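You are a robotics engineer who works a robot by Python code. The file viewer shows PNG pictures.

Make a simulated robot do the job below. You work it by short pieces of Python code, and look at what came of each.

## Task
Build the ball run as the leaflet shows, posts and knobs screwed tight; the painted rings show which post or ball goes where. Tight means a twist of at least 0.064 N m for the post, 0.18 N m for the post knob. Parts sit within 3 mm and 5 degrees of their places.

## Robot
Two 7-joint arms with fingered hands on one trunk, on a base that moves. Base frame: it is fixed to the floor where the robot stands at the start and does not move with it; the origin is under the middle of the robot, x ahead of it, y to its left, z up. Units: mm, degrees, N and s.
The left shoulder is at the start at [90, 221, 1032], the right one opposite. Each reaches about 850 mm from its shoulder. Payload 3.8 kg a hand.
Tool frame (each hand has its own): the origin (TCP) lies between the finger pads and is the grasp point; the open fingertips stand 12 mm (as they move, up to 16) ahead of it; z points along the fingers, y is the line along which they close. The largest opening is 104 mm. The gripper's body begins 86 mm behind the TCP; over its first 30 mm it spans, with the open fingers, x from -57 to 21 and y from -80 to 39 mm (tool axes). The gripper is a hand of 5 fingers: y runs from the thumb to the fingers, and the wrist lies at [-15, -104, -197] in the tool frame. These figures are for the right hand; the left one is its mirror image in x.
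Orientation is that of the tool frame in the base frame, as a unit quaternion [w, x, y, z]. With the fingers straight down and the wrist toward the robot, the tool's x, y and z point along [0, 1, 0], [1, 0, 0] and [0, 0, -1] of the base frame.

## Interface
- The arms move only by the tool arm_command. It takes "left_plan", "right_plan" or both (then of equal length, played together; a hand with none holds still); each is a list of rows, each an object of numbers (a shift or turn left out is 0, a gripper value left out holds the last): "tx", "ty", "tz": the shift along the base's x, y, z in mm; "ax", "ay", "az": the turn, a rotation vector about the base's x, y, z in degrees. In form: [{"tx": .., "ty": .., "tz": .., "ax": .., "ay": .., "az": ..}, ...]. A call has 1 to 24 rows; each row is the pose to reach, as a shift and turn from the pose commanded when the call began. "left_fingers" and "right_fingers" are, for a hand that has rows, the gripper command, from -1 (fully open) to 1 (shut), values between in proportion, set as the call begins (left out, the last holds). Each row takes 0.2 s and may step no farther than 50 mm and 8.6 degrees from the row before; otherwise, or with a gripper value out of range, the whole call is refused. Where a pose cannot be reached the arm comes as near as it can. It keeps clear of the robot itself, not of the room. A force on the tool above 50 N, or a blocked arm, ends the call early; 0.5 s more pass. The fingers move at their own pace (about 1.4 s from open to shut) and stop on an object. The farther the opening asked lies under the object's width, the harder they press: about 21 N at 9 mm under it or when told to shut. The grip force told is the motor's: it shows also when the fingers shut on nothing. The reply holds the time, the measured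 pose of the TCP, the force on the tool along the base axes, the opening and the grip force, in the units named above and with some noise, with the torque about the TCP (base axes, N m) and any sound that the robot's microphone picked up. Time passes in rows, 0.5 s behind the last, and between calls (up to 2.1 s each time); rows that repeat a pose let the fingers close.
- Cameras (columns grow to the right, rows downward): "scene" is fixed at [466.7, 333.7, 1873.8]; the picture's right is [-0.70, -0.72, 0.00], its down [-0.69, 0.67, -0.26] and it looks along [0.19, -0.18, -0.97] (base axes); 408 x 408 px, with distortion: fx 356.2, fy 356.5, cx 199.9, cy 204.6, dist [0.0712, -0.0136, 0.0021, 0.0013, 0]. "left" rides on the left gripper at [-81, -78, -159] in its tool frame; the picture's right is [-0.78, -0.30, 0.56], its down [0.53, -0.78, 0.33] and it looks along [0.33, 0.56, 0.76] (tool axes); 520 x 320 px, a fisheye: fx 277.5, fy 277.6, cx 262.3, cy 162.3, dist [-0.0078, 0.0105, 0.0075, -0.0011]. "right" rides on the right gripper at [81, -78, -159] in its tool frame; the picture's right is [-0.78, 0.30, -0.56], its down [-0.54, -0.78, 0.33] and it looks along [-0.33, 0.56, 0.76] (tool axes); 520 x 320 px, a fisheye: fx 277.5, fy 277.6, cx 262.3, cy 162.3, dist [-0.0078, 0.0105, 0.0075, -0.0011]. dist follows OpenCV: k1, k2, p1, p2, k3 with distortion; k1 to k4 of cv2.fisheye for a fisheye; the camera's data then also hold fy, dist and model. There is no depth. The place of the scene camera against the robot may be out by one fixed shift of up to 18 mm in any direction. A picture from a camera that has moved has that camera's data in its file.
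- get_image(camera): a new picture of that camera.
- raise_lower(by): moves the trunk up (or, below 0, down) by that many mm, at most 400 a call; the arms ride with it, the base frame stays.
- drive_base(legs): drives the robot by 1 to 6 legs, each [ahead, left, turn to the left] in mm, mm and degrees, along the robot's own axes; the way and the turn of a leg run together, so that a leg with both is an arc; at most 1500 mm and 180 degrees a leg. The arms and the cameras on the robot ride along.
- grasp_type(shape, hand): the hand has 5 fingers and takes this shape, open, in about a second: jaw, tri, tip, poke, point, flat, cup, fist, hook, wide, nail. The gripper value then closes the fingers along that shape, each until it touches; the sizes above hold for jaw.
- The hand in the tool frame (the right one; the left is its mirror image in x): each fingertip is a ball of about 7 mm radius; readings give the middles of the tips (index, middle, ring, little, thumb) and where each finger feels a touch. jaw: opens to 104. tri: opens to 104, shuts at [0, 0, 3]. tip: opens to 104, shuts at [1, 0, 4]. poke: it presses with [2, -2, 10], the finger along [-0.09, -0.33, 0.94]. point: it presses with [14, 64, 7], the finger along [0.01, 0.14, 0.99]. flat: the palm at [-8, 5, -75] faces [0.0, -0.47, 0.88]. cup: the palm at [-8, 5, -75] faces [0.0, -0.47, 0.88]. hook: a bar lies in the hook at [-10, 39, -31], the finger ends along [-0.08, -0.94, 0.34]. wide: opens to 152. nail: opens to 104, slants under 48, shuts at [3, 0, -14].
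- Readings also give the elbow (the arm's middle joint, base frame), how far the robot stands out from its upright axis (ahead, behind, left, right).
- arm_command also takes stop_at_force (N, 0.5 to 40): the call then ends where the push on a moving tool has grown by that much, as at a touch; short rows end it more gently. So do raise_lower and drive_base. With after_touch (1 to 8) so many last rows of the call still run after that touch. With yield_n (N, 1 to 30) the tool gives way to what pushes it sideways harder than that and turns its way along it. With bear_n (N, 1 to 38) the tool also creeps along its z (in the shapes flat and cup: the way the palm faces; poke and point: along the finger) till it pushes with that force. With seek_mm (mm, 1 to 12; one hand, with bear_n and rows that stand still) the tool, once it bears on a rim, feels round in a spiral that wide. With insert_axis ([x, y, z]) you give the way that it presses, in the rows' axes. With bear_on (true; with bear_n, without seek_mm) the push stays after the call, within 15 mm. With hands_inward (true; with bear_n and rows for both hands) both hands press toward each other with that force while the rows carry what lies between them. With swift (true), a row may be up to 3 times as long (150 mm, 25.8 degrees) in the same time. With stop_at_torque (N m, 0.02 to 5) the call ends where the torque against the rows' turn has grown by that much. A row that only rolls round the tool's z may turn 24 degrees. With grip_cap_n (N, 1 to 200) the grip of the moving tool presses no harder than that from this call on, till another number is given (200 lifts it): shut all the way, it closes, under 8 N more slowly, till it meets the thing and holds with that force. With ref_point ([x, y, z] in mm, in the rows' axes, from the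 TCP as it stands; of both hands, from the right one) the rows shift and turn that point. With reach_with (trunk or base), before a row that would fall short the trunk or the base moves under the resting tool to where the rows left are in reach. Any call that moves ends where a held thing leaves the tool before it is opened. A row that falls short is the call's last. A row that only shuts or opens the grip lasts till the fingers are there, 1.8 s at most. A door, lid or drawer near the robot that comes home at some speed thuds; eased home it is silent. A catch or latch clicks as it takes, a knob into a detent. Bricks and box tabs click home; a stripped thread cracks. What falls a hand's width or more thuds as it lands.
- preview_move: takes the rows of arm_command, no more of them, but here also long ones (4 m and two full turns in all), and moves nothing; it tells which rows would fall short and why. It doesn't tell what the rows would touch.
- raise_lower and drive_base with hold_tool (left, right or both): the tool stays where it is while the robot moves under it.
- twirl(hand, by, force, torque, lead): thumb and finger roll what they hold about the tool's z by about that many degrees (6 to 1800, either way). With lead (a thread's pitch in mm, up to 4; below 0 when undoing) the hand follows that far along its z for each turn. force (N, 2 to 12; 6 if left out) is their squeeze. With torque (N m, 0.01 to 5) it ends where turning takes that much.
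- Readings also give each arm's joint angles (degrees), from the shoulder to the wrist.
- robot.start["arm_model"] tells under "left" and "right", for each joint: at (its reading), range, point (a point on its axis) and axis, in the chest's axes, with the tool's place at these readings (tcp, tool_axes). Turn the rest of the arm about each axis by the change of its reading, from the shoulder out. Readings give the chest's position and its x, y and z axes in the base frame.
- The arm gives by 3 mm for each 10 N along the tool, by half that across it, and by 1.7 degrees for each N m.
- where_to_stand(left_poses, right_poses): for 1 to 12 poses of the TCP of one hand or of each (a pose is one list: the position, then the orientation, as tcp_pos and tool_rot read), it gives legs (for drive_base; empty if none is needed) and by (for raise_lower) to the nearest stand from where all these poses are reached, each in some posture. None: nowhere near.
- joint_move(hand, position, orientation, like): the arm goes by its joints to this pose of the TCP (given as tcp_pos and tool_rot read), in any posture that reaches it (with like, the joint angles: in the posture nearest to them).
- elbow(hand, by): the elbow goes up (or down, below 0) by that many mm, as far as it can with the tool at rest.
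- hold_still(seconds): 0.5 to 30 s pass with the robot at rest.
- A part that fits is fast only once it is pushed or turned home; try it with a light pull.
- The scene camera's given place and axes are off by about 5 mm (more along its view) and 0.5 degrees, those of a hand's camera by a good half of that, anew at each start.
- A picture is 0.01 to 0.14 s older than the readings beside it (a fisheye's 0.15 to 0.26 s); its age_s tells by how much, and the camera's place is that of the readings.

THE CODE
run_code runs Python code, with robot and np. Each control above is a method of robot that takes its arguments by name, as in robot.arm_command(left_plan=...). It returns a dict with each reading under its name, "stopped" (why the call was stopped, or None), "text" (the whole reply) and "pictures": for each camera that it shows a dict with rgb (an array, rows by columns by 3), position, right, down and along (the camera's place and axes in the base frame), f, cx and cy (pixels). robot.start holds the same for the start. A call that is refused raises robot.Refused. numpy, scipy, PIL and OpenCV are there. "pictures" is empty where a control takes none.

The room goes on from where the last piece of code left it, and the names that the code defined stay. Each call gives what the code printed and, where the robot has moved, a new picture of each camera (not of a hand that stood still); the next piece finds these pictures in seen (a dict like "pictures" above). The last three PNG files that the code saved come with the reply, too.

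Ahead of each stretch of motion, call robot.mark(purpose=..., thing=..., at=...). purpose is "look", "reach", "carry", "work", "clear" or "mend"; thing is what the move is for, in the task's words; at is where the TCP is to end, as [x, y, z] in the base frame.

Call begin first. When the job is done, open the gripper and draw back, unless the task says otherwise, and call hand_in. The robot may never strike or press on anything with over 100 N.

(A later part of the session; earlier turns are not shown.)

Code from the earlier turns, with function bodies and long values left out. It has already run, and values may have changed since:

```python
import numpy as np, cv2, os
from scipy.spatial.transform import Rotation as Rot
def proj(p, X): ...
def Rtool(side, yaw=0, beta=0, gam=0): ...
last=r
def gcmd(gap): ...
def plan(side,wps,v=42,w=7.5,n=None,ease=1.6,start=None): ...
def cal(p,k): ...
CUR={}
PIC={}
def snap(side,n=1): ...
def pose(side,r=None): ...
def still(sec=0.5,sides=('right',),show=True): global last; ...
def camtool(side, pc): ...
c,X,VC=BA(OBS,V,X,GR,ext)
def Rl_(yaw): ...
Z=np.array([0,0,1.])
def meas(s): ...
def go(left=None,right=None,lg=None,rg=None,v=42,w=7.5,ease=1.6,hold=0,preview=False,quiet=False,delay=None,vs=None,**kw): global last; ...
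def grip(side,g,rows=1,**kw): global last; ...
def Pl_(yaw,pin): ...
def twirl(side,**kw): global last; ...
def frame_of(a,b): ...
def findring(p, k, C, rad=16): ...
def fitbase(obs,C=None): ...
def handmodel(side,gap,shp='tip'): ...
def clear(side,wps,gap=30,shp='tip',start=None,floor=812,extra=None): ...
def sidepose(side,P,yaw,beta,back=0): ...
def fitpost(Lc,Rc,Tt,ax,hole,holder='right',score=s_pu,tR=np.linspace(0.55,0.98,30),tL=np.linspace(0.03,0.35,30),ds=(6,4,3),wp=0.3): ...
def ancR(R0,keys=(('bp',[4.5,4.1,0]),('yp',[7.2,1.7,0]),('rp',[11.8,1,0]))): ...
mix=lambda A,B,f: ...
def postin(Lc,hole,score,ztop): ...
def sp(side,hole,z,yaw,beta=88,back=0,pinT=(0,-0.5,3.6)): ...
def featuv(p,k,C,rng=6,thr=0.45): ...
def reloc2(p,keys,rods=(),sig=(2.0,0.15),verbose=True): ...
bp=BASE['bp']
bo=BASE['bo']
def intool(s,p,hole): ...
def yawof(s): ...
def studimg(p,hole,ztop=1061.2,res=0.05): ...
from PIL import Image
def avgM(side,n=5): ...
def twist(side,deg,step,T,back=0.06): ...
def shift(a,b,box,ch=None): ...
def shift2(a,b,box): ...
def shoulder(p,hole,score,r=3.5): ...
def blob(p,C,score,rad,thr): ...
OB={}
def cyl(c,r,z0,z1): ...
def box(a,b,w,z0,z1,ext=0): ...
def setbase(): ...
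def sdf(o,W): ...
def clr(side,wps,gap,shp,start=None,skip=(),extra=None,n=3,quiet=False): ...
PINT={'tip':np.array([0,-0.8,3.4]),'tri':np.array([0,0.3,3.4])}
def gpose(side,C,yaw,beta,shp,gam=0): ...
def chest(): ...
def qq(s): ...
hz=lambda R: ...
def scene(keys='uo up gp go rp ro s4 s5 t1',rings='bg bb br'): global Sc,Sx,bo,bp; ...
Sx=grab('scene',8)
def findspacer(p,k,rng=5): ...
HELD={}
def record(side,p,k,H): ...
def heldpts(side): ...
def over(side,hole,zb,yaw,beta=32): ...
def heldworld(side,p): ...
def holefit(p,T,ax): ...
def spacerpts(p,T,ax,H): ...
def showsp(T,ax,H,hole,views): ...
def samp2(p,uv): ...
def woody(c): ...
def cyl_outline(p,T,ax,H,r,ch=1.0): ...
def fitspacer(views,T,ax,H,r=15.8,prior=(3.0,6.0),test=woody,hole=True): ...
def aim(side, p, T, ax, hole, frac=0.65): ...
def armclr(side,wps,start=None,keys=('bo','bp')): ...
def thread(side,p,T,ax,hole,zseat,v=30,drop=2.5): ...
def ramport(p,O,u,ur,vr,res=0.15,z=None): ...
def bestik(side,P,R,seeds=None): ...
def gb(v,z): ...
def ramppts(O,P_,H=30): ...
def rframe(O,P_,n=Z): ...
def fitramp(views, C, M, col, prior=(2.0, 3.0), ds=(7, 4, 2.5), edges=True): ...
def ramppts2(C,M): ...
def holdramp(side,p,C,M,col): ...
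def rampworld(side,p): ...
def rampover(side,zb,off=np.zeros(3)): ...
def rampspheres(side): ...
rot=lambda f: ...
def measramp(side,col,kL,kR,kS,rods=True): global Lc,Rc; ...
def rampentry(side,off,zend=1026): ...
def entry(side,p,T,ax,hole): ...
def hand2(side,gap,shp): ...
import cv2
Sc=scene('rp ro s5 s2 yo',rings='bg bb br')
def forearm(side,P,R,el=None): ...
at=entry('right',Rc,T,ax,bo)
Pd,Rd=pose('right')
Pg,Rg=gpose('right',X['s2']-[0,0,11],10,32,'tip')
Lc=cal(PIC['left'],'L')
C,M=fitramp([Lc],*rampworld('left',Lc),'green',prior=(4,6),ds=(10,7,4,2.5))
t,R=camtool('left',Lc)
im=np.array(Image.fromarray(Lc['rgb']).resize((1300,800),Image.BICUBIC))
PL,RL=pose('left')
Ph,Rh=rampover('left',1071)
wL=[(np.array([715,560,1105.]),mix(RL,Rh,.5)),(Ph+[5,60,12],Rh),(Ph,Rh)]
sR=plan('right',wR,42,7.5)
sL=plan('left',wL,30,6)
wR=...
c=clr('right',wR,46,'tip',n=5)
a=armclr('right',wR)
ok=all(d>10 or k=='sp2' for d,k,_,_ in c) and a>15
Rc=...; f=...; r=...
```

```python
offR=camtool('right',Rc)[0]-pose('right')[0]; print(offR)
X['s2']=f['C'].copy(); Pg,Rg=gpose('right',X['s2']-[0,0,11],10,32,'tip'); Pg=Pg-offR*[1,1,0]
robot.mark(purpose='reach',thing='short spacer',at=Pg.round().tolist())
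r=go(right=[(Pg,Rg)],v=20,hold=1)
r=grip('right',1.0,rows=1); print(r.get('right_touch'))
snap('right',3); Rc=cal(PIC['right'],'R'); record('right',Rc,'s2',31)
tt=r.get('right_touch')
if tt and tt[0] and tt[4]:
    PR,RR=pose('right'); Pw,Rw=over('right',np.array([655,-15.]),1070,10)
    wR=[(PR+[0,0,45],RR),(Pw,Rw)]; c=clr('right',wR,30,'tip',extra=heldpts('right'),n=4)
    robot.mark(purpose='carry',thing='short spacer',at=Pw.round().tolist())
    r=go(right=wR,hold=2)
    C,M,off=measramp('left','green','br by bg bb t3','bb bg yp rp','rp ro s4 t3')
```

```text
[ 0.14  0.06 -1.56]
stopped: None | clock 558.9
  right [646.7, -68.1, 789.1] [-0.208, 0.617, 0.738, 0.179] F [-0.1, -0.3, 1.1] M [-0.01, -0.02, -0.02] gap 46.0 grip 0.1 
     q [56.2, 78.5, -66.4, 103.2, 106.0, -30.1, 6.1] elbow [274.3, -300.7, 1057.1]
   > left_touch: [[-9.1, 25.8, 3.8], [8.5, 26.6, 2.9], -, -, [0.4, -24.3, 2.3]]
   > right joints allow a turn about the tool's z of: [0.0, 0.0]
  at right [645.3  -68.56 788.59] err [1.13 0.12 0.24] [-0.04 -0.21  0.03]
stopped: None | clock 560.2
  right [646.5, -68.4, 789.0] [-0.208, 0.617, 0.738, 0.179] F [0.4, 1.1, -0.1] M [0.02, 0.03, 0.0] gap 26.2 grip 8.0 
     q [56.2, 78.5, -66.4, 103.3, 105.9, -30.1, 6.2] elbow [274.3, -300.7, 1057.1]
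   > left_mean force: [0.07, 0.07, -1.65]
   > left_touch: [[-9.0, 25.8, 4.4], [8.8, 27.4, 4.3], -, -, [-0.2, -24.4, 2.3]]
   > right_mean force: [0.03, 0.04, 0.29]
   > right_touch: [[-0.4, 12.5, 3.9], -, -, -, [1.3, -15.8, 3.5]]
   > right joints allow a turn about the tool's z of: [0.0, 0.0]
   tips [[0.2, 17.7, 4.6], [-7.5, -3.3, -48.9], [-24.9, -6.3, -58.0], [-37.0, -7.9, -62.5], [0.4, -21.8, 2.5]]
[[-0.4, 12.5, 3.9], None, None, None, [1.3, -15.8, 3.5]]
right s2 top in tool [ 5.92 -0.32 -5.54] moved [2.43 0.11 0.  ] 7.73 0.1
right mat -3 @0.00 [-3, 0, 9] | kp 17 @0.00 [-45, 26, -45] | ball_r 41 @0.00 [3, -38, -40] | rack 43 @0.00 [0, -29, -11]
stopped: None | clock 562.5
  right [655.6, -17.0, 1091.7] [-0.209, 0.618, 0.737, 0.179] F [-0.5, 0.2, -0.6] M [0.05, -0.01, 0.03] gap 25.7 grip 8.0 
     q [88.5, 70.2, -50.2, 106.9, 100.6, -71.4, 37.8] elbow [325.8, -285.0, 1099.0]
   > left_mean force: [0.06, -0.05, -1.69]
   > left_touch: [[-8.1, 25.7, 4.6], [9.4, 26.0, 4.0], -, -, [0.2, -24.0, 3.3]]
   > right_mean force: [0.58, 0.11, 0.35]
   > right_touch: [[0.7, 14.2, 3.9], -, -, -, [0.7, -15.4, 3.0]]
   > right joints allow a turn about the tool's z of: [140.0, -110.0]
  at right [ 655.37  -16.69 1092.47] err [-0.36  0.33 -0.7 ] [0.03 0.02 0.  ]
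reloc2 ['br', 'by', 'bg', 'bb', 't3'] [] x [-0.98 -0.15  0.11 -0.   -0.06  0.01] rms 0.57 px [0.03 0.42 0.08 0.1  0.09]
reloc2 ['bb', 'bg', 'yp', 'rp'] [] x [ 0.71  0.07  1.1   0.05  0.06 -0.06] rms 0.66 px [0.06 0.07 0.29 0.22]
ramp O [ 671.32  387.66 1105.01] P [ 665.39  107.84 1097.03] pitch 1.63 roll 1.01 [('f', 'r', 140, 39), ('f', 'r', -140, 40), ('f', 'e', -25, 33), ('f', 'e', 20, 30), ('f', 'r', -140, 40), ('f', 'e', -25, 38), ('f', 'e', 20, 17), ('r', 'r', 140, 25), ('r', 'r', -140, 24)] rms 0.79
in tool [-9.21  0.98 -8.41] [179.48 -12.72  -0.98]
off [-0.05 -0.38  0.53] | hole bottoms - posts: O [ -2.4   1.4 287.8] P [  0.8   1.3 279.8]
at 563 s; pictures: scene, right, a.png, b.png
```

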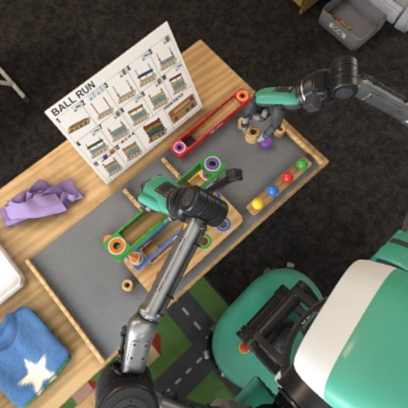

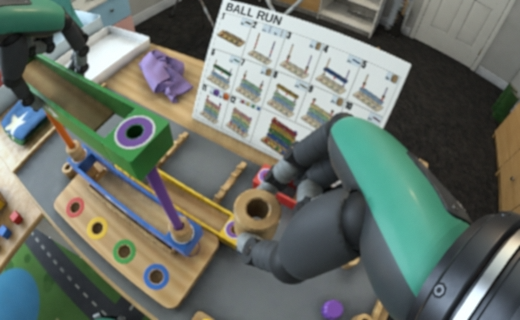

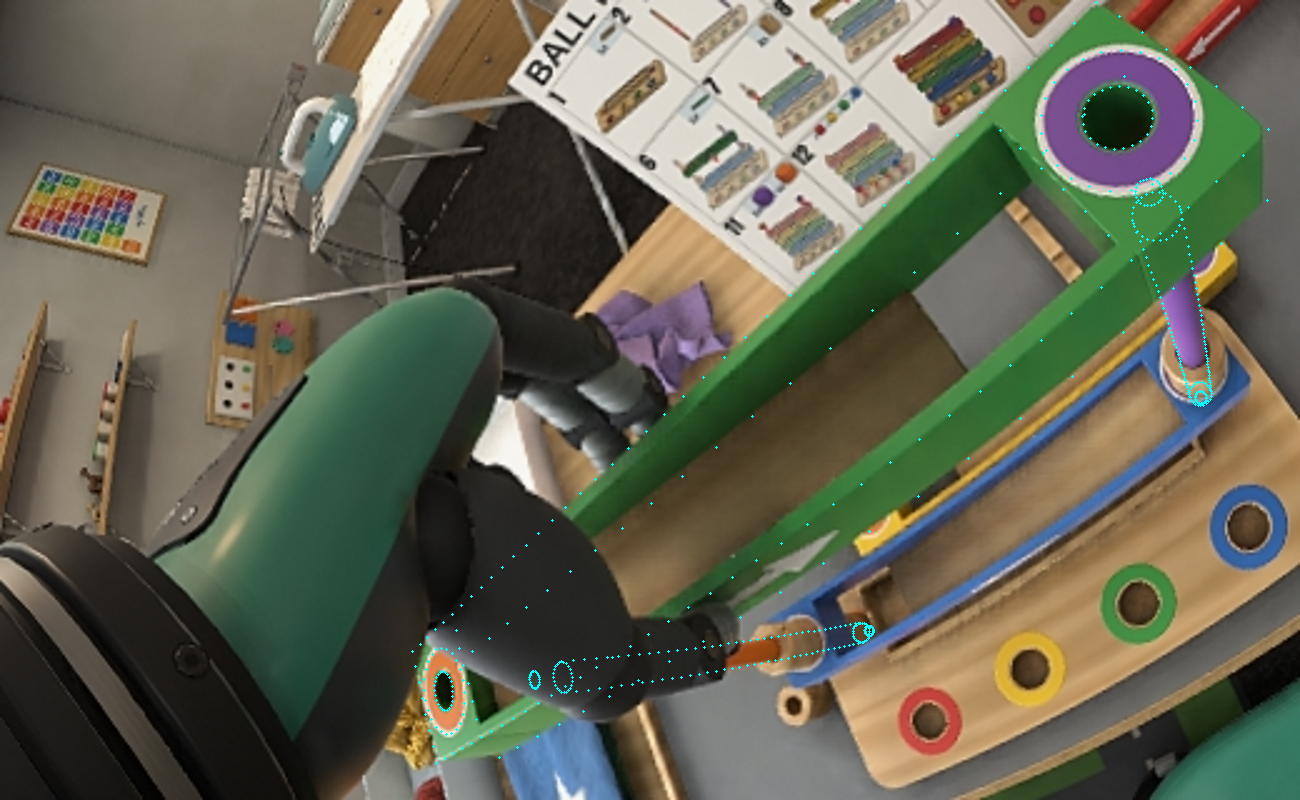

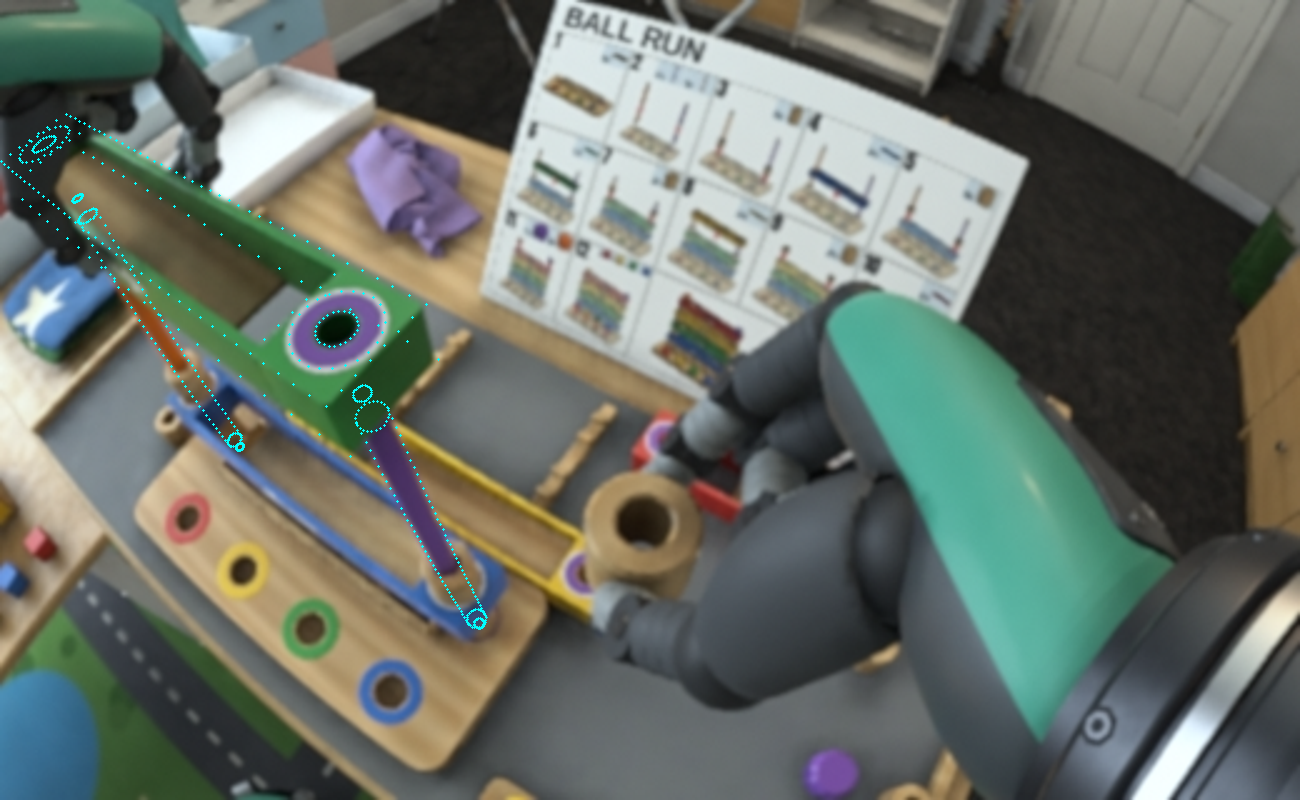

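```python
robot.mark(purpose='carry',thing='green ramp',at=rampover('left',893,off)[0].round().tolist())
r=go(left=[rampover('left',1068,off)],v=4.5,w=1.0,ease=1.0,quiet=True)
r=rampentry('left',off); print(r['stopped'],r['left_force'],r['left_moment'],r.get('left_touch'))
r=still(0.5) if False else r
C,M,off=measramp('left','green','br by bg bb t3','bb bg yp rp','rp ro s4 t3')
```

```text
stopped: stopped in row 10 (left hand): the force on the tool changed by as much as was asked; the commanded pose now lies on the row's line, as far along as the tool got | clock 566.2
  left [668.1, 258.0, 1059.2] [-0.081, 0.719, 0.686, 0.078] F [-1.0, 1.0, -1.7] M [-0.06, 0.02, 0.04] gap 43.9 grip 15.3 
     q [123.4, 30.6, -90.4, 102.5, 73.5, -93.0, 62.7] elbow [447.4, 547.3, 1205.6]
   > left_touch: [[-7.9, 24.6, 4.3], [8.9, 25.2, 3.9], -, -, [-0.5, -25.6, 3.3]]
   > right_touch: [[-0.7, 13.6, 3.9], -, -, -, [0.6, -15.8, 2.8]]
   > left joints allow a turn about the tool's z of: [130.0, -100.0]
   > stopped in row 10 (left hand): the force on the tool changed by as much as was asked; the commanded pose now lies on the row's line, as far along as the tool got
  at left [ 667.97  258.17 1058.41] err [-0.24 -0.35  9.1 ] [ 0.19 -0.17  0.28]
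stopped in row 10 (left hand): the force on the tool changed by as much as was asked; the commanded pose now lies on the row's line, as far along as the tool got [-1.0, 1.0, -1.7] [-0.06, 0.02, 0.04] [[-7.9, 24.6, 4.3], [8.9, 25.2, 3.9], None, None, [-0.5, -25.6, 3.3]]
reloc2 ['br', 'by', 'bg', 'bb', 't3'] [] x [-0.47 -0.32  0.33  0.06  0.01  0.03] rms 0.6 px [0.06 0.42 0.05 0.07 0.19]
reloc2 ['bb', 'bg', 'yp', 'rp'] [] x [ 0.81 -0.19  1.28  0.06  0.06 -0.05] rms 0.72 px [0.08 0.08 0.24 0.3 ]
ramp O [ 672.89  387.9  1061.8 ] P [ 664.37  108.07 1066.8 ] pitch -1.02 roll -1.28 [('f', 'r', 140, 34), ('f', 'r', -140, 40), ('f', 'e', -25, 33), ('f', 'e', 20, 30), ('f', 'r', -140, 40), ('f', 'e', -25, 39), ('f', 'e', 20, 17), ('r', 'r', 140, 18), ('r', 'r', -140, 20)] rms 0.7
in tool [-8.76  0.37 -8.41] [178.28 -13.93  -0.75]
off [ 0.67  0.24 -0.34] | hole bottoms - posts: O [  0.3   0.2 244.6] P [  0.9   0.2 249.6]
at 566 s; pictures: scene, left, a.png, b.png
```

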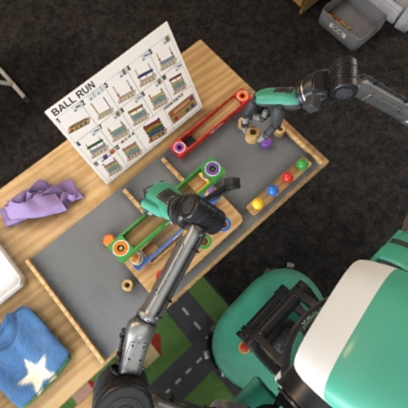

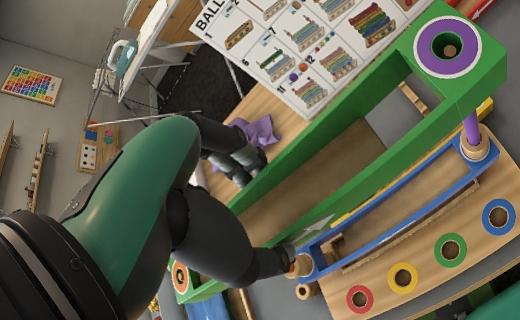

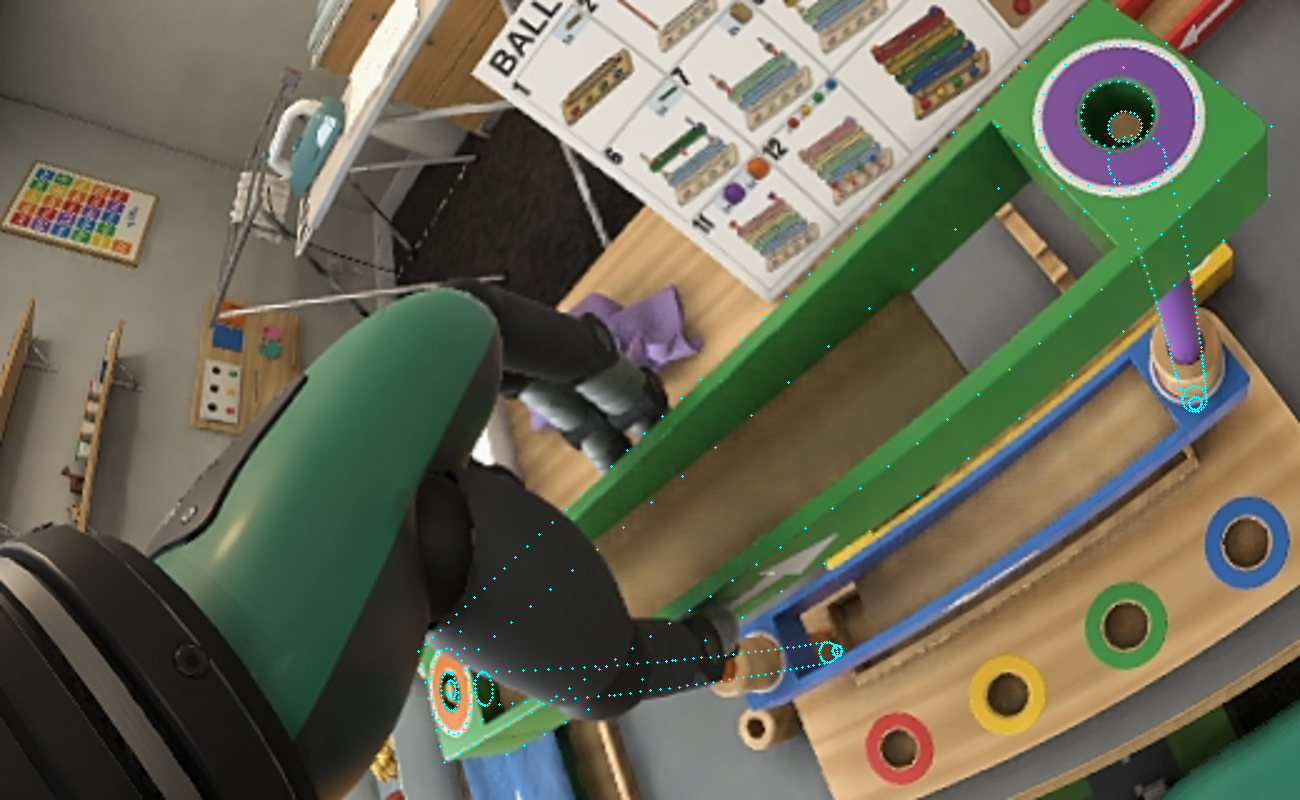

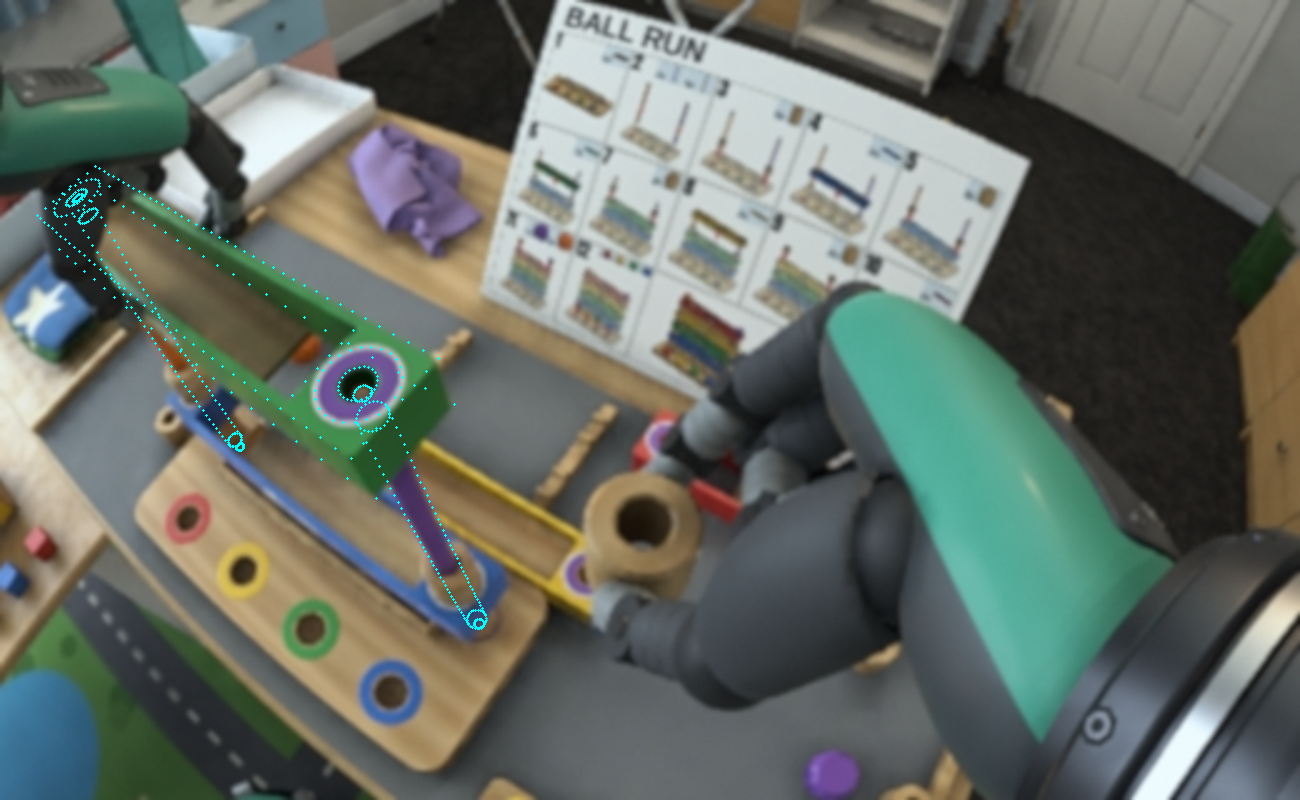

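```python
print(last['clock'],pose('left')[0])
h=HELD['left']; h['M']=Rot.from_matrix([h['M'],Rot.from_euler('xyz',[179.48,-12.72,-0.98],degrees=True).as_matrix()]).mean([0.8,0.2]).as_matrix()
OB['sp1']=cyl(bp,16,787,892.5)
w=[rampover('left',1020,off),rampover('left',894,off)]
clr('left',w,62,'tri',n=4)
robot.mark(purpose='carry',thing='green ramp',at=w[-1][0].round().tolist())
r=go(left=w,v=6,ease=1.0,stop_at_force=4); print(r['stopped'],r['left_force'],r['left_moment'],r.get('left_touch'))
C,M,off=measramp('left','green','br by bg bb t3','bb bg yp rp','rp ro s4 t3')
```

```text
566.2 [ 667.97  258.17 1058.41]
left blue 44 @1.00 [-8, 38, 4] | bp 44 @0.97 [-81, -78, -159] | bo 85 @0.36 [45, 26, -45] | tray 102 @1.00 [-8, 38, 4]
stopped: stopped in row 6 (left hand): the force on the tool changed by as much as was asked; the commanded pose now lies on the row's line, as far along as the tool got | clock 571.6
  left [667.2, 258.6, 965.6] [-0.09, 0.72, 0.684, 0.074] F [-0.1, -0.6, -1.1] M [0.07, 0.0, 0.1] gap 43.8 grip 15.6 
     q [116.3, 31.6, -96.5, 107.5, 65.7, -87.5, 68.9] elbow [459.3, 554.4, 1168.3]
   > left_touch: [[-8.9, 25.9, 4.2], [8.2, 25.3, 3.1], -, -, [-1.1, -24.6, 3.3]]
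   > right_touch: [[-0.4, 13.9, 3.5], -, -, -, [1.7, -16.5, 3.3]]
   > left joints allow a turn about the tool's z of: [150.0, -120.0]
   > stopped in row 6 (left hand): the force on the tool changed by as much as was asked; the commanded pose now lies on the row's line, as far along as the tool got
  at left [668.06 258.39 965.08] err [ 0.11  0.85 46.83] [-0.4  -0.   -0.11]
stopped in row 6 (left hand): the force on the tool changed by as much as was asked; the commanded pose now lies on the row's line, as far along as the tool got [-0.1, -0.6, -1.1] [0.07, 0.0, 0.1] [[-8.9, 25.9, 4.2], [8.2, 25.3, 3.1], None, None, [-1.1, -24.6, 3.3]]
reloc2 ['br', 'by', 'bg', 'bb', 't3'] [] x [-0.39 -0.55 -0.85 -0.07 -0.03 -0.06] rms 0.84 px [0.04 0.7  0.13 0.12 0.14]
reloc2 ['bb', 'bg', 'yp', 'rp'] [] x [ 0.78 -0.19  1.54  0.07  0.07 -0.06] rms 0.77 px [0.09 0.07 0.27 0.31]
ramp O [674.62 386.48 976.48] P [663.7  107.06 962.09] pitch 2.94 roll -0.56 [('f', 'r', 140, 8), ('f', 'r', -140, 34), ('f', 'e', -25, 29), ('f', 'e', 20, 30), ('f', 'r', -140, 34), ('f', 'e', -25, 28), ('f', 'e', 20, 26), ('r', 'r', 140, 35), ('r', 'r', -140, 33)] rms 0.69
in tool [-9.97  1.06 -6.04] [177.9  -10.31  -0.6 ]
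off [ 0.47 -0.48  0.65] | hole bottoms - posts: O [  1.7   0.8 159.3] P [ -0.    1.2 144.9]
at 572 s; pictures: scene, left, a.png, b.png
```

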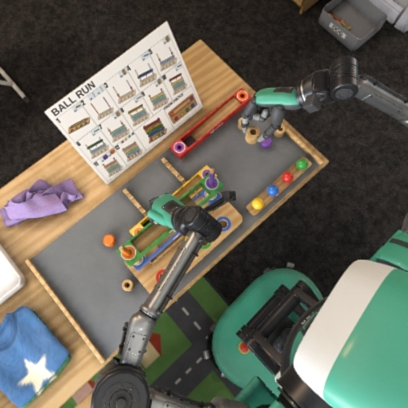

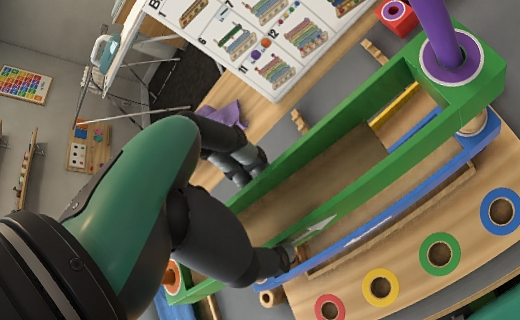

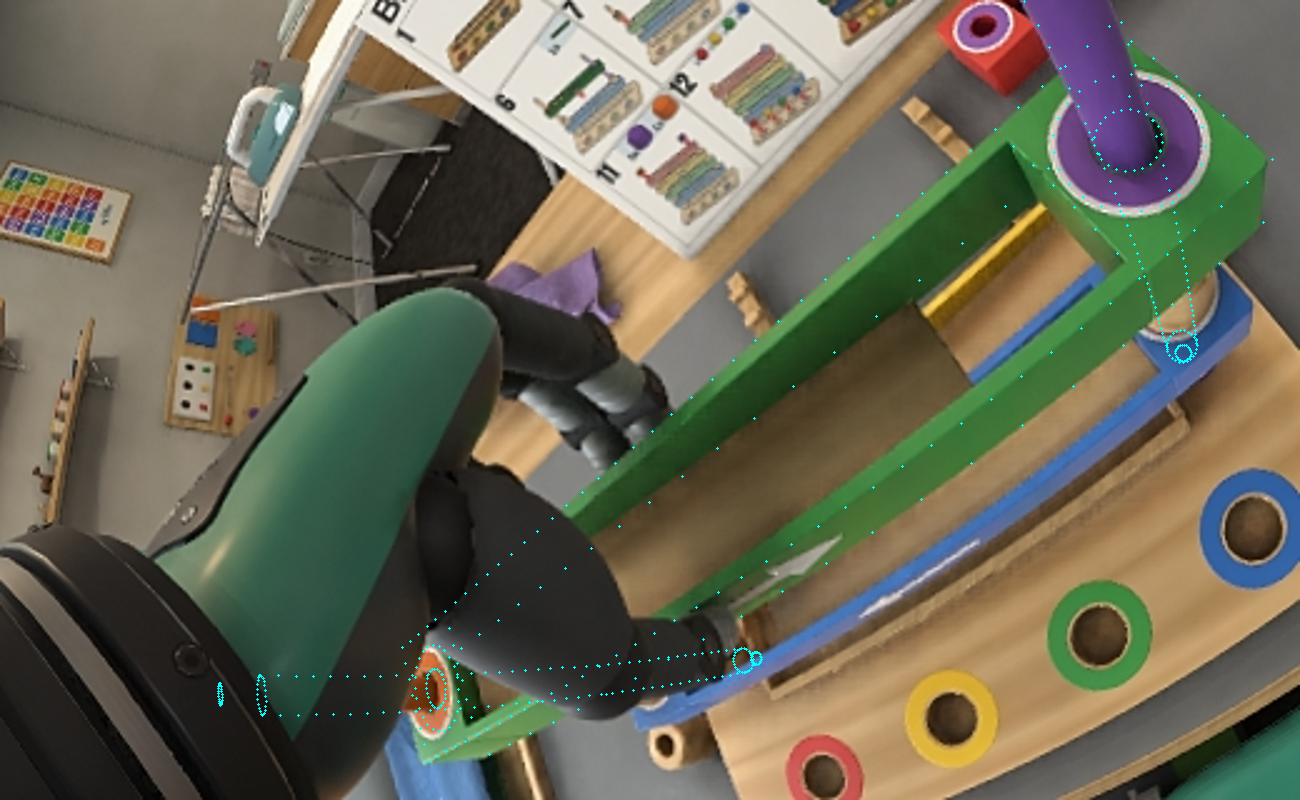

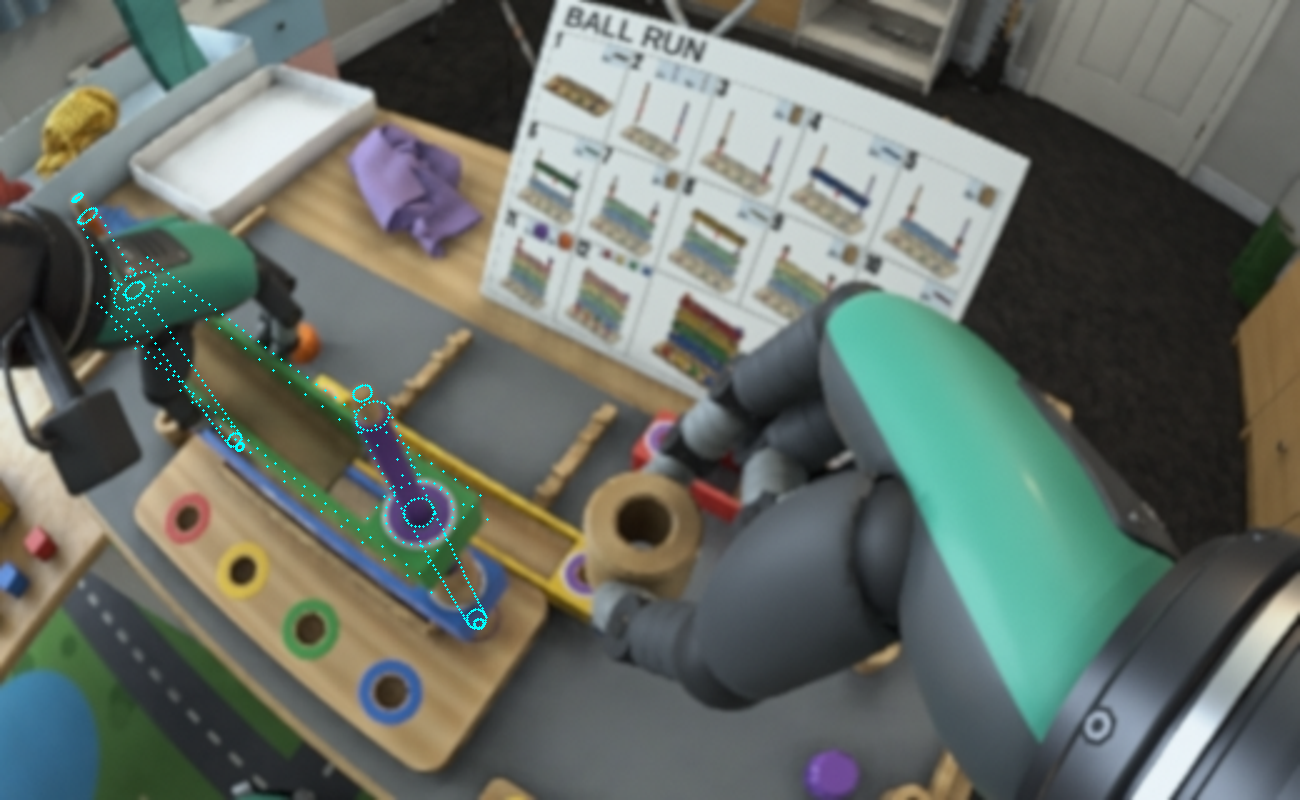

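```python
zO=(C+140*M[:,0]-30*M[:,2])[2]; print(zO)
w=[rampover('left',zO-2,off)]
robot.mark(purpose='mend',thing='green ramp',at=rampover('left',893,off)[0].round().tolist())
r=go(left=w,v=4,w=1.2,ease=1.0,hold=2); print(r['left_force'],r['left_moment'],r.get('left_touch'))
C,M,off=measramp('left','green','br by bg bb t3','bb bg yp rp','rp ro s4 t3')
```

```text
946.5231154828643
stopped: None | clock 573.1
  left [667.8, 259.8, 968.2] [-0.079, 0.721, 0.687, 0.052] F [-0.7, 0.3, -7.8] M [0.02, -0.1, 0.0] gap 43.7 grip 14.7 
     q [115.6, 33.0, -95.2, 107.6, 66.9, -86.3, 69.0] elbow [456.4, 558.3, 1165.5]
   > left_mean force: [-0.26, 0.75, -8.12]
   > left_touch: [[-9.1, 25.0, 4.4], [8.8, 24.7, 3.7], -, -, [0.1, -25.0, 2.9]]
   > right_mean force: [-0.2, -0.09, -0.25]
   > right_touch: [[0.3, 12.5, 3.6], -, -, -, [0.9, -16.5, 2.9]]
   > left joints allow a turn about the tool's z of: [150.0, -120.0]
  at left [667.93 258.74 968.27] err [ 0.47  0.06 -1.49] [ 0.18  0.14 -0.06]
[-0.7, 0.3, -7.8] [0.02, -0.1, 0.0] [[-9.1, 25.0, 4.4], [8.8, 24.7, 3.7], None, None, [0.1, -25.0, 2.9]]
reloc2 ['br', 'by', 'bg', 'bb', 't3'] [] x [-0.06 -0.62 -0.37 -0.08 -0.04 -0.1 ] rms 0.78 px [0.07 0.57 0.12 0.14 0.12]
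reloc2 ['bb', 'bg', 'yp', 'rp'] [] x [ 0.89 -0.12  1.2   0.04  0.07 -0.04] rms 0.63 px [0.07 0.06 0.21 0.26]
ramp O [674.91 386.34 976.23] P [663.95 106.93 961.85] pitch 2.94 roll -0.08 [('f', 'r', -140, 34), ('f', 'e', -25, 30), ('f', 'e', 20, 30), ('f', 'r', -140, 34), ('f', 'e', -25, 29), ('f', 'e', 20, 27), ('r', 'r', 140, 35), ('r', 'r', -140, 34)] rms 0.6
in tool [-10.51   1.16  -4.07] [177.47  -7.67  -0.34]
off [ 0.73 -0.98 -1.24] | hole bottoms - posts: O [  1.7   0.7 159. ] P [ -0.    1.1 144.6]
at 573 s; pictures: scene, a.png, b.png
```

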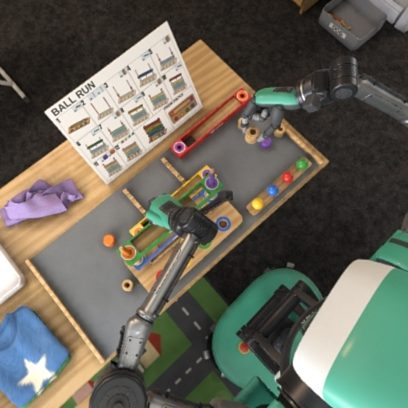

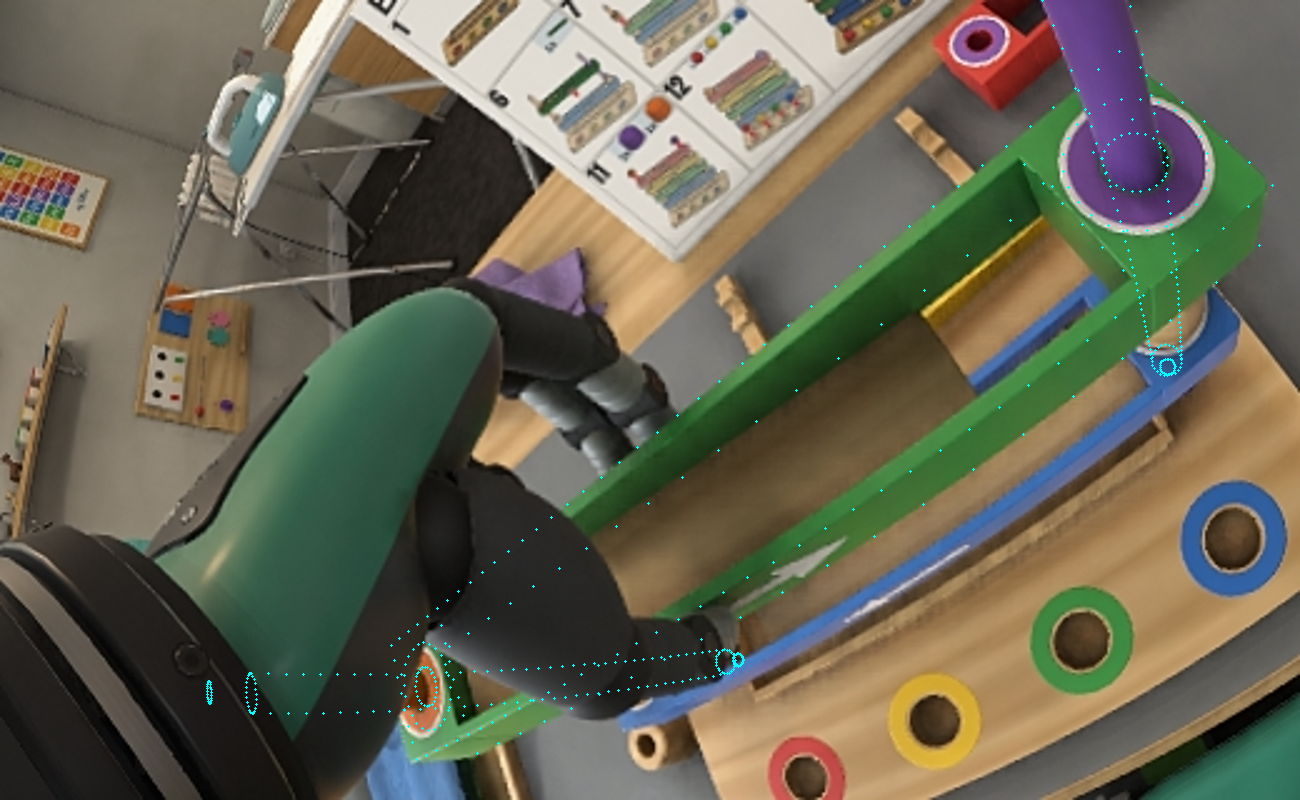

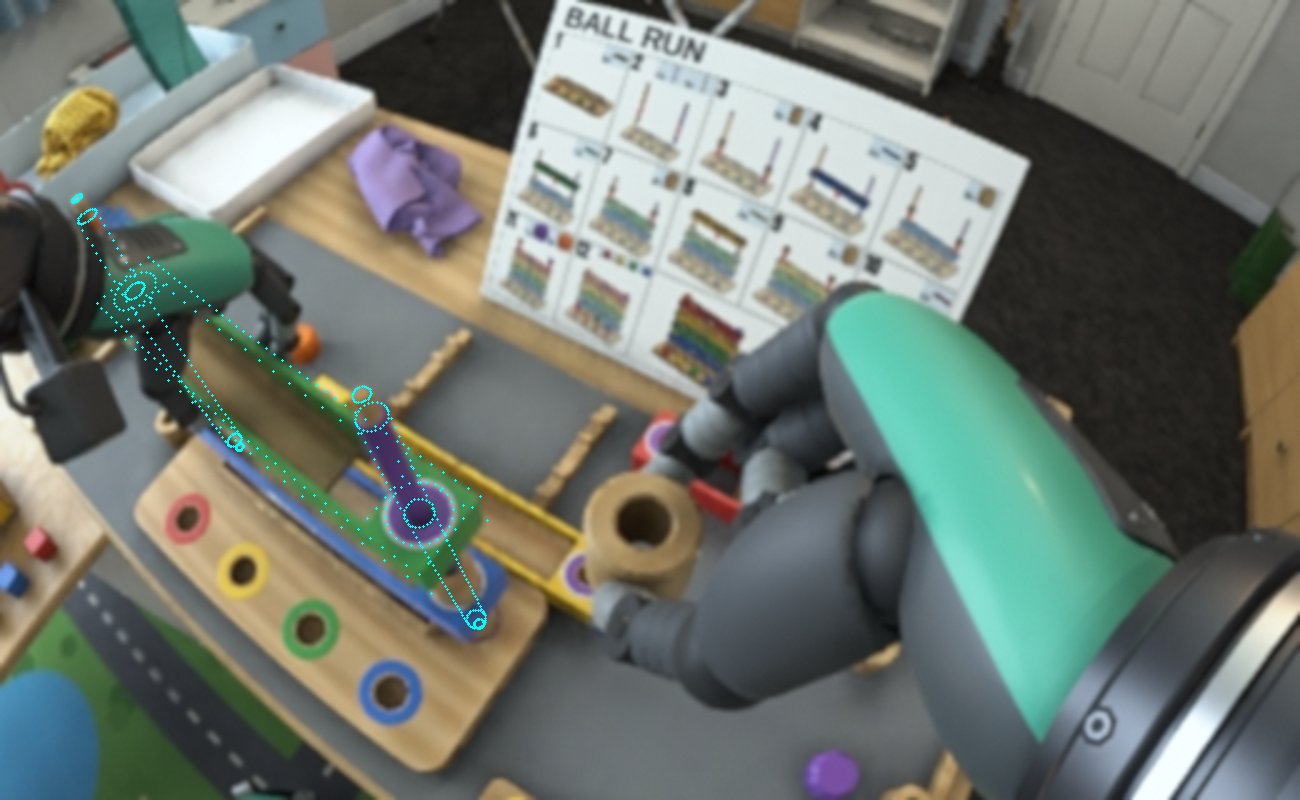

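```python
Cw,Mw=C.copy(),M.copy()
_,Ml=rframe(np.r_[bo[:2],0],np.r_[bp[:2],0])
yb=np.degrees(np.arctan2(-Ml[0,0],Ml[1,0])); print('yaw',yb)
Rn=Rtool('left',yb,-16,-1)
offL=camtool('left',Lc)[0]-np.array(last['left_tcp_pos']); print(offL, np.array(last['left_tcp_pos'])-pose('left')[0])
pin=Cw+74*Mw[:,0]-9.5*Mw[:,2]; pin[0]-=0.6
Pn=pin-Rn@PINT['tri']-np.array([0.4,-0.5,0])
PL,RL=pose('left')
w=[(Pn,Rn)]
c=clr('left',w,68,'tri',n=4); c2=clr('left',[(Pn-[0,0,50],Rn)],68,'tri',start=(Pn,Rn),n=4); a=armclr('left',[(Pn,Rn),(Pn-[0,0,50],Rn)])
if c[0][0]>10 and c2[0][0]>10 and a>10:
    robot.mark(purpose='mend',thing='green ramp',at=Pn.round().tolist())
    r=go(left=w,lg=gcmd(68),v=16,w=3,delay={'left':3},hold=2,grip_cap_n=21); print(r['left_fingertips'])
    CUR['left']=meas('left')
    snap('left',3); snap('right',3); scene('rp ro s4 t3',rings=None)
    Lc=reloc2(cal(PIC['left'],'L'),'br by bg bb t3',sig=(1.2,0.12)); Rc=reloc2(cal(PIC['right'],'R'),'bb bg yp rp',sig=(1.2,0.12))
    C,M=fitramp([Lc,Rc,Sc],Cw,Mw,'green',prior=(1.5,3)); t,R=camtool('left',Lc); print('in tool',R.T@(C+74*M[:,0]-9.5*M[:,2]-t))
```

```text
yaw -1.877291423116297
[ 0.86 -2.04 -1.17] [-0.13  1.06 -0.07]
left bo 26 @1.00 [40, 6, -44] | bp 62 @0.00 [-81, -78, -159] | sp2 83 @1.00 [9, 41, 4] | blue 92 @1.00 [-8, 41, 4]
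left bo 26 @0.00 [40, 6, -44] | blue 44 @1.00 [-8, 41, 4] | sp2 51 @1.00 [9, 41, 4] | bp 78 @0.75 [-81, -78, -159]
left forearm 104 bo 1.0 joint margin 27 ik err 0.0
stopped: None | clock 577.4
  left [671.1, 319.3, 967.1] [-0.101, 0.71, 0.691, 0.093] F [-0.4, 0.1, -1.5] M [-0.02, 0.03, 0.03] gap 70.6 grip 0.0 
     q [116.2, 40.9, -96.9, 112.0, 63.3, -88.0, 64.4] elbow [434.5, 592.8, 1162.2]
   > left_mean force: [-0.07, 0.05, 0.16]
   > right_mean force: [0.11, 0.33, -0.22]
   > right_touch: [[-0.2, 12.5, 3.3], -, -, -, [0.3, -17.2, 3.3]]
   > left joints allow a turn about the tool's z of: [160.0, -130.0]
  at left [670.96 320.01 966.81] err [-0.13 -0.53  0.18] [-0.11 -0.02  0.07]
[[-9.3, 41.2, 3.4], [8.7, 40.9, 2.9], [25.3, -7.2, -55.4], [36.6, -8.6, -61.4], [-0.7, -41.2, 3.6]]
reloc2 ['br', 'by', 'bg', 't3'] [] x [-0.09 -0.51  0.65  0.01 -0.02 -0.03] rms 0.94 px [0.06 0.67 0.24 0.1 ]
reloc2 ['bb', 'bg', 'yp', 'rp'] [] x [ 0.64 -0.07  1.28  0.05  0.06 -0.04] rms 0.6 px [0.09 0.06 0.22 0.21]
ramp O [674.88 386.17 976.34] P [663.51 106.78 961.85] pitch 2.97 roll -0.9 [('f', 'e', -25, 32), ('f', 'e', 20, 33), ('f', 'r', -140, 34), ('f', 'e', -25, 33), ('f', 'e', 20, 35), ('r', 'r', 140, 34), ('r', 'r', -140, 32)] rms 0.55
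in tool [0.22 0.91 3.4 ]
at 577 s; pictures: scene, left
```

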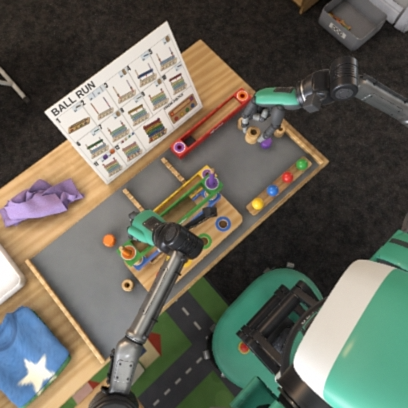

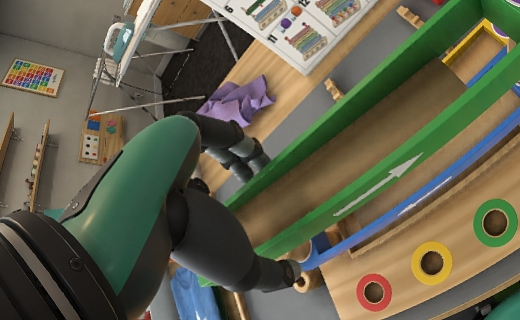

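```python
r=grip('left',1.0,rows=2)
holdramp('left',Lc,C,M,'green'); off=camtool('left',Lc)[0]-pose('left')[0]
PL,RL=pose('left'); Pp=C-140*M[:,0]-15*M[:,2]
Rt=Rot.from_rotvec(np.radians(2.95)*np.cross(M[:,0],-Z)/np.linalg.norm(np.cross(M[:,0],-Z))).as_matrix(); print((Rt@M[:,0]))
P1=Pp+Rt@(PL-Pp); print(P1-PL)
robot.mark(purpose='mend',thing='green ramp',at=P1.round().tolist())
r=go(left=[(P1,Rt@RL)],v=2.5,w=0.8,ease=1.0,hold=2,stop_at_force=12); print(r.get('left_touch'))
snap('left',3); snap('right',3); scene('rp ro s4 t3',rings=None)
Lc=reloc2(cal(PIC['left'],'L'),'br by bg bb t3',sig=(1.2,0.12)); Rc=reloc2(cal(PIC['right'],'R'),'bb bg yp rp',sig=(1.2,0.12))
C1,M1=fitramp([Lc,Rc,Sc],*rampworld('left',Lc),'green',prior=(4,3),ds=(9,7,4,2.5))
```

```text
stopped: None | clock 579.3
  left [671.5, 319.4, 966.9] [-0.101, 0.71, 0.691, 0.093] F [1.0, -0.4, -0.2] M [0.0, -0.03, 0.0] gap 43.1 grip 20.6 
     q [116.2, 40.9, -96.9, 112.0, 63.2, -87.9, 64.5] elbow [434.5, 592.8, 1162.2]
   > left_mean force: [0.66, 0.07, 0.12]
   > left_touch: [[-8.3, 23.7, 4.0], [7.6, 24.1, 4.7], -, -, [-0.2, -26.3, 2.8]]
   > right_mean force: [0.04, -0.16, 0.17]
   > right_touch: [[-0.3, 13.8, 2.5], -, -, -, [0.6, -16.8, 3.2]]
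   > left joints allow a turn about the tool's z of: [160.0, -130.0]
   tips [[-8.8, 27.4, 4.2], [7.6, 29.3, 4.0], [25.0, -7.3, -59.2], [35.3, -7.3, -65.7], [0.3, -31.0, 3.0]]
in tool [-69.81  -0.44 -22.3 ] [177.86 -12.84   0.82]
[0.04 1.   0.  ]
[  0.03   0.75 -10.94]
stopped: None | clock 581.0
  left [671.3, 320.4, 955.6] [-0.087, 0.714, 0.691, 0.077] F [-0.5, 0.2, -0.4] M [0.04, -0.05, 0.02] gap 40.9 grip 21.6 
     q [116.9, 42.6, -98.2, 113.0, 63.8, -84.8, 65.6] elbow [432.6, 598.3, 1159.9]
   > left_mean force: [-0.23, -0.2, -0.29]
   > left_touch: [[-7.9, 24.1, 3.3], [9.1, 23.9, 4.1], -, -, [0.4, -26.1, 3.0]]
   > right_mean force: [-0.25, -0.03, 0.38]
   > right_touch: [[-0.5, 14.0, 3.5], -, -, -, [0.6, -16.1, 3.4]]
   > left joints allow a turn about the tool's z of: [180.0, -130.0]
  at left [671.17 320.29 955.91] err [ 0.26  0.05 -0.11] [ 0.21  0.03 -0.1 ]
[[-7.9, 24.1, 3.3], [9.1, 23.9, 4.1], None, None, [0.4, -26.1, 3.0]]
reloc2 ['br', 'by', 'bg', 't3'] [] x [-0.26 -0.15 -0.69 -0.02  0.02 -0.01] rms 0.83 px [0.09 0.61 0.26 0.08]
reloc2 ['bb', 'bg', 'yp', 'rp'] [] x [ 0.86 -0.29  1.5   0.05  0.06 -0.02] rms 0.73 px [0.09 0.06 0.28 0.34]
ramp O [674.39 386.32 965.18] P [663.59 106.77 953.62] pitch 2.37 roll -0.66 [('f', 'e', -25, 33), ('f', 'e', 20, 32), ('f', 'r', -140, 35), ('f', 'e', -25, 37), ('f', 'e', 20, 35), ('r', 'r', 140, 35), ('r', 'r', -140, 28)] rms 0.56
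at 581 s; pictures: scene, right, left
```

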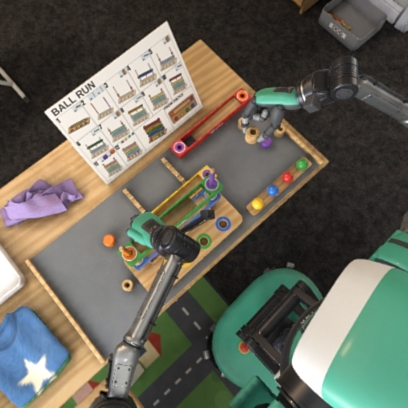

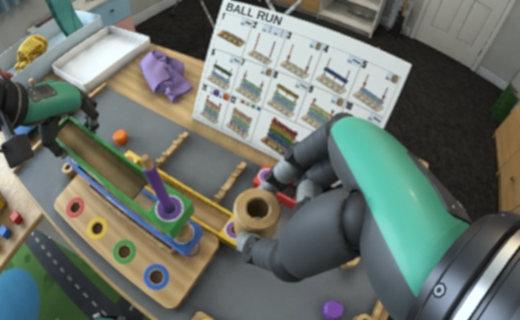

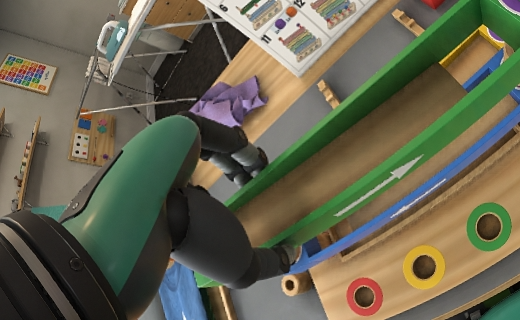

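```python
PL,RL=pose('left'); dz=(C1+74*M1[:,0])[2]-922.5; print(dz)
robot.mark(purpose='carry',thing='green ramp',at=(PL-[0,0,dz]).round().tolist())
r=go(left=[(PL-[0,0,dz+0.5],RL)],v=5,ease=1.0,hold=2,stop_at_force=6); print(r.get('left_touch'))
snap('left',3); snap('right',3); scene('rp ro s4 t3',rings=None)
Lc=reloc2(cal(PIC['left'],'L'),'br by bg bb t3',sig=(1.2,0.12)); Rc=reloc2(cal(PIC['right'],'R'),'bb bg yp rp',sig=(1.2,0.12))
C1,M1=fitramp([Lc,Rc,Sc],*rframe(np.r_[bo[:2],923],np.r_[bp[:2],923]),'green',prior=(4,3),ds=(9,7,4,2.5))
Image.fromarray(cv2.resize(PIC['right']['rgb'][100:320,0:280].astype(np.uint8),None,fx=4,fy=4,interpolation=cv2.INTER_CUBIC)).save('a.png')
```

```text
39.954208912194076
stopped: None | clock 583.6
  left [672.2, 320.7, 917.1] [-0.087, 0.713, 0.691, 0.076] F [0.7, 0.5, 0.4] M [0.0, -0.02, -0.01] gap 40.9 grip 21.6 
     q [112.8, 42.6, -100.4, 113.9, 58.9, -82.4, 68.4] elbow [433.7, 598.6, 1141.9]
   > left_mean force: [0.23, 0.08, 0.0]
   > left_touch: [[-8.5, 23.9, 3.6], [9.2, 24.3, 4.3], -, -, [0.5, -26.0, 2.7]]
   > right_mean force: [-0.58, -0.14, -0.03]
   > right_touch: [[0.1, 13.7, 4.3], -, -, -, [1.1, -16.5, 2.8]]
   > left joints allow a turn about the tool's z of: [200.0, -130.0]
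  at left [671.57 320.11 916.14] err [ 0.4  -0.18  0.69] [ 0.07  0.03 -0.03]
[[-8.5, 23.9, 3.6], [9.2, 24.3, 4.3], None, None, [0.5, -26.0, 2.7]]
reloc2 ['br', 'by', 'bg', 't3'] [] x [-0.09  0.59 -0.22 -0.05 -0.03  0.  ] rms 0.91 px [0.07 0.65 0.2  0.08]
reloc2 ['bb', 'bg', 'yp', 'rp'] [] x [ 0.79 -0.08  1.4   0.04  0.06 -0.03] rms 0.74 px [0.08 0.08 0.25 0.35]
ramp O [673.76 387.16 923.16] P [663.74 107.34 924.15] pitch -0.2 roll -0.82 [('f', 'e', -25, 32), ('f', 'e', 20, 32), ('f', 'r', -140, 35), ('f', 'e', -25, 34), ('f', 'e', 20, 32), ('r', 'r', 140, 32), ('r', 'r', -140, 34)] rms 0.56
at 584 s; pictures: scene, left, a.png
```

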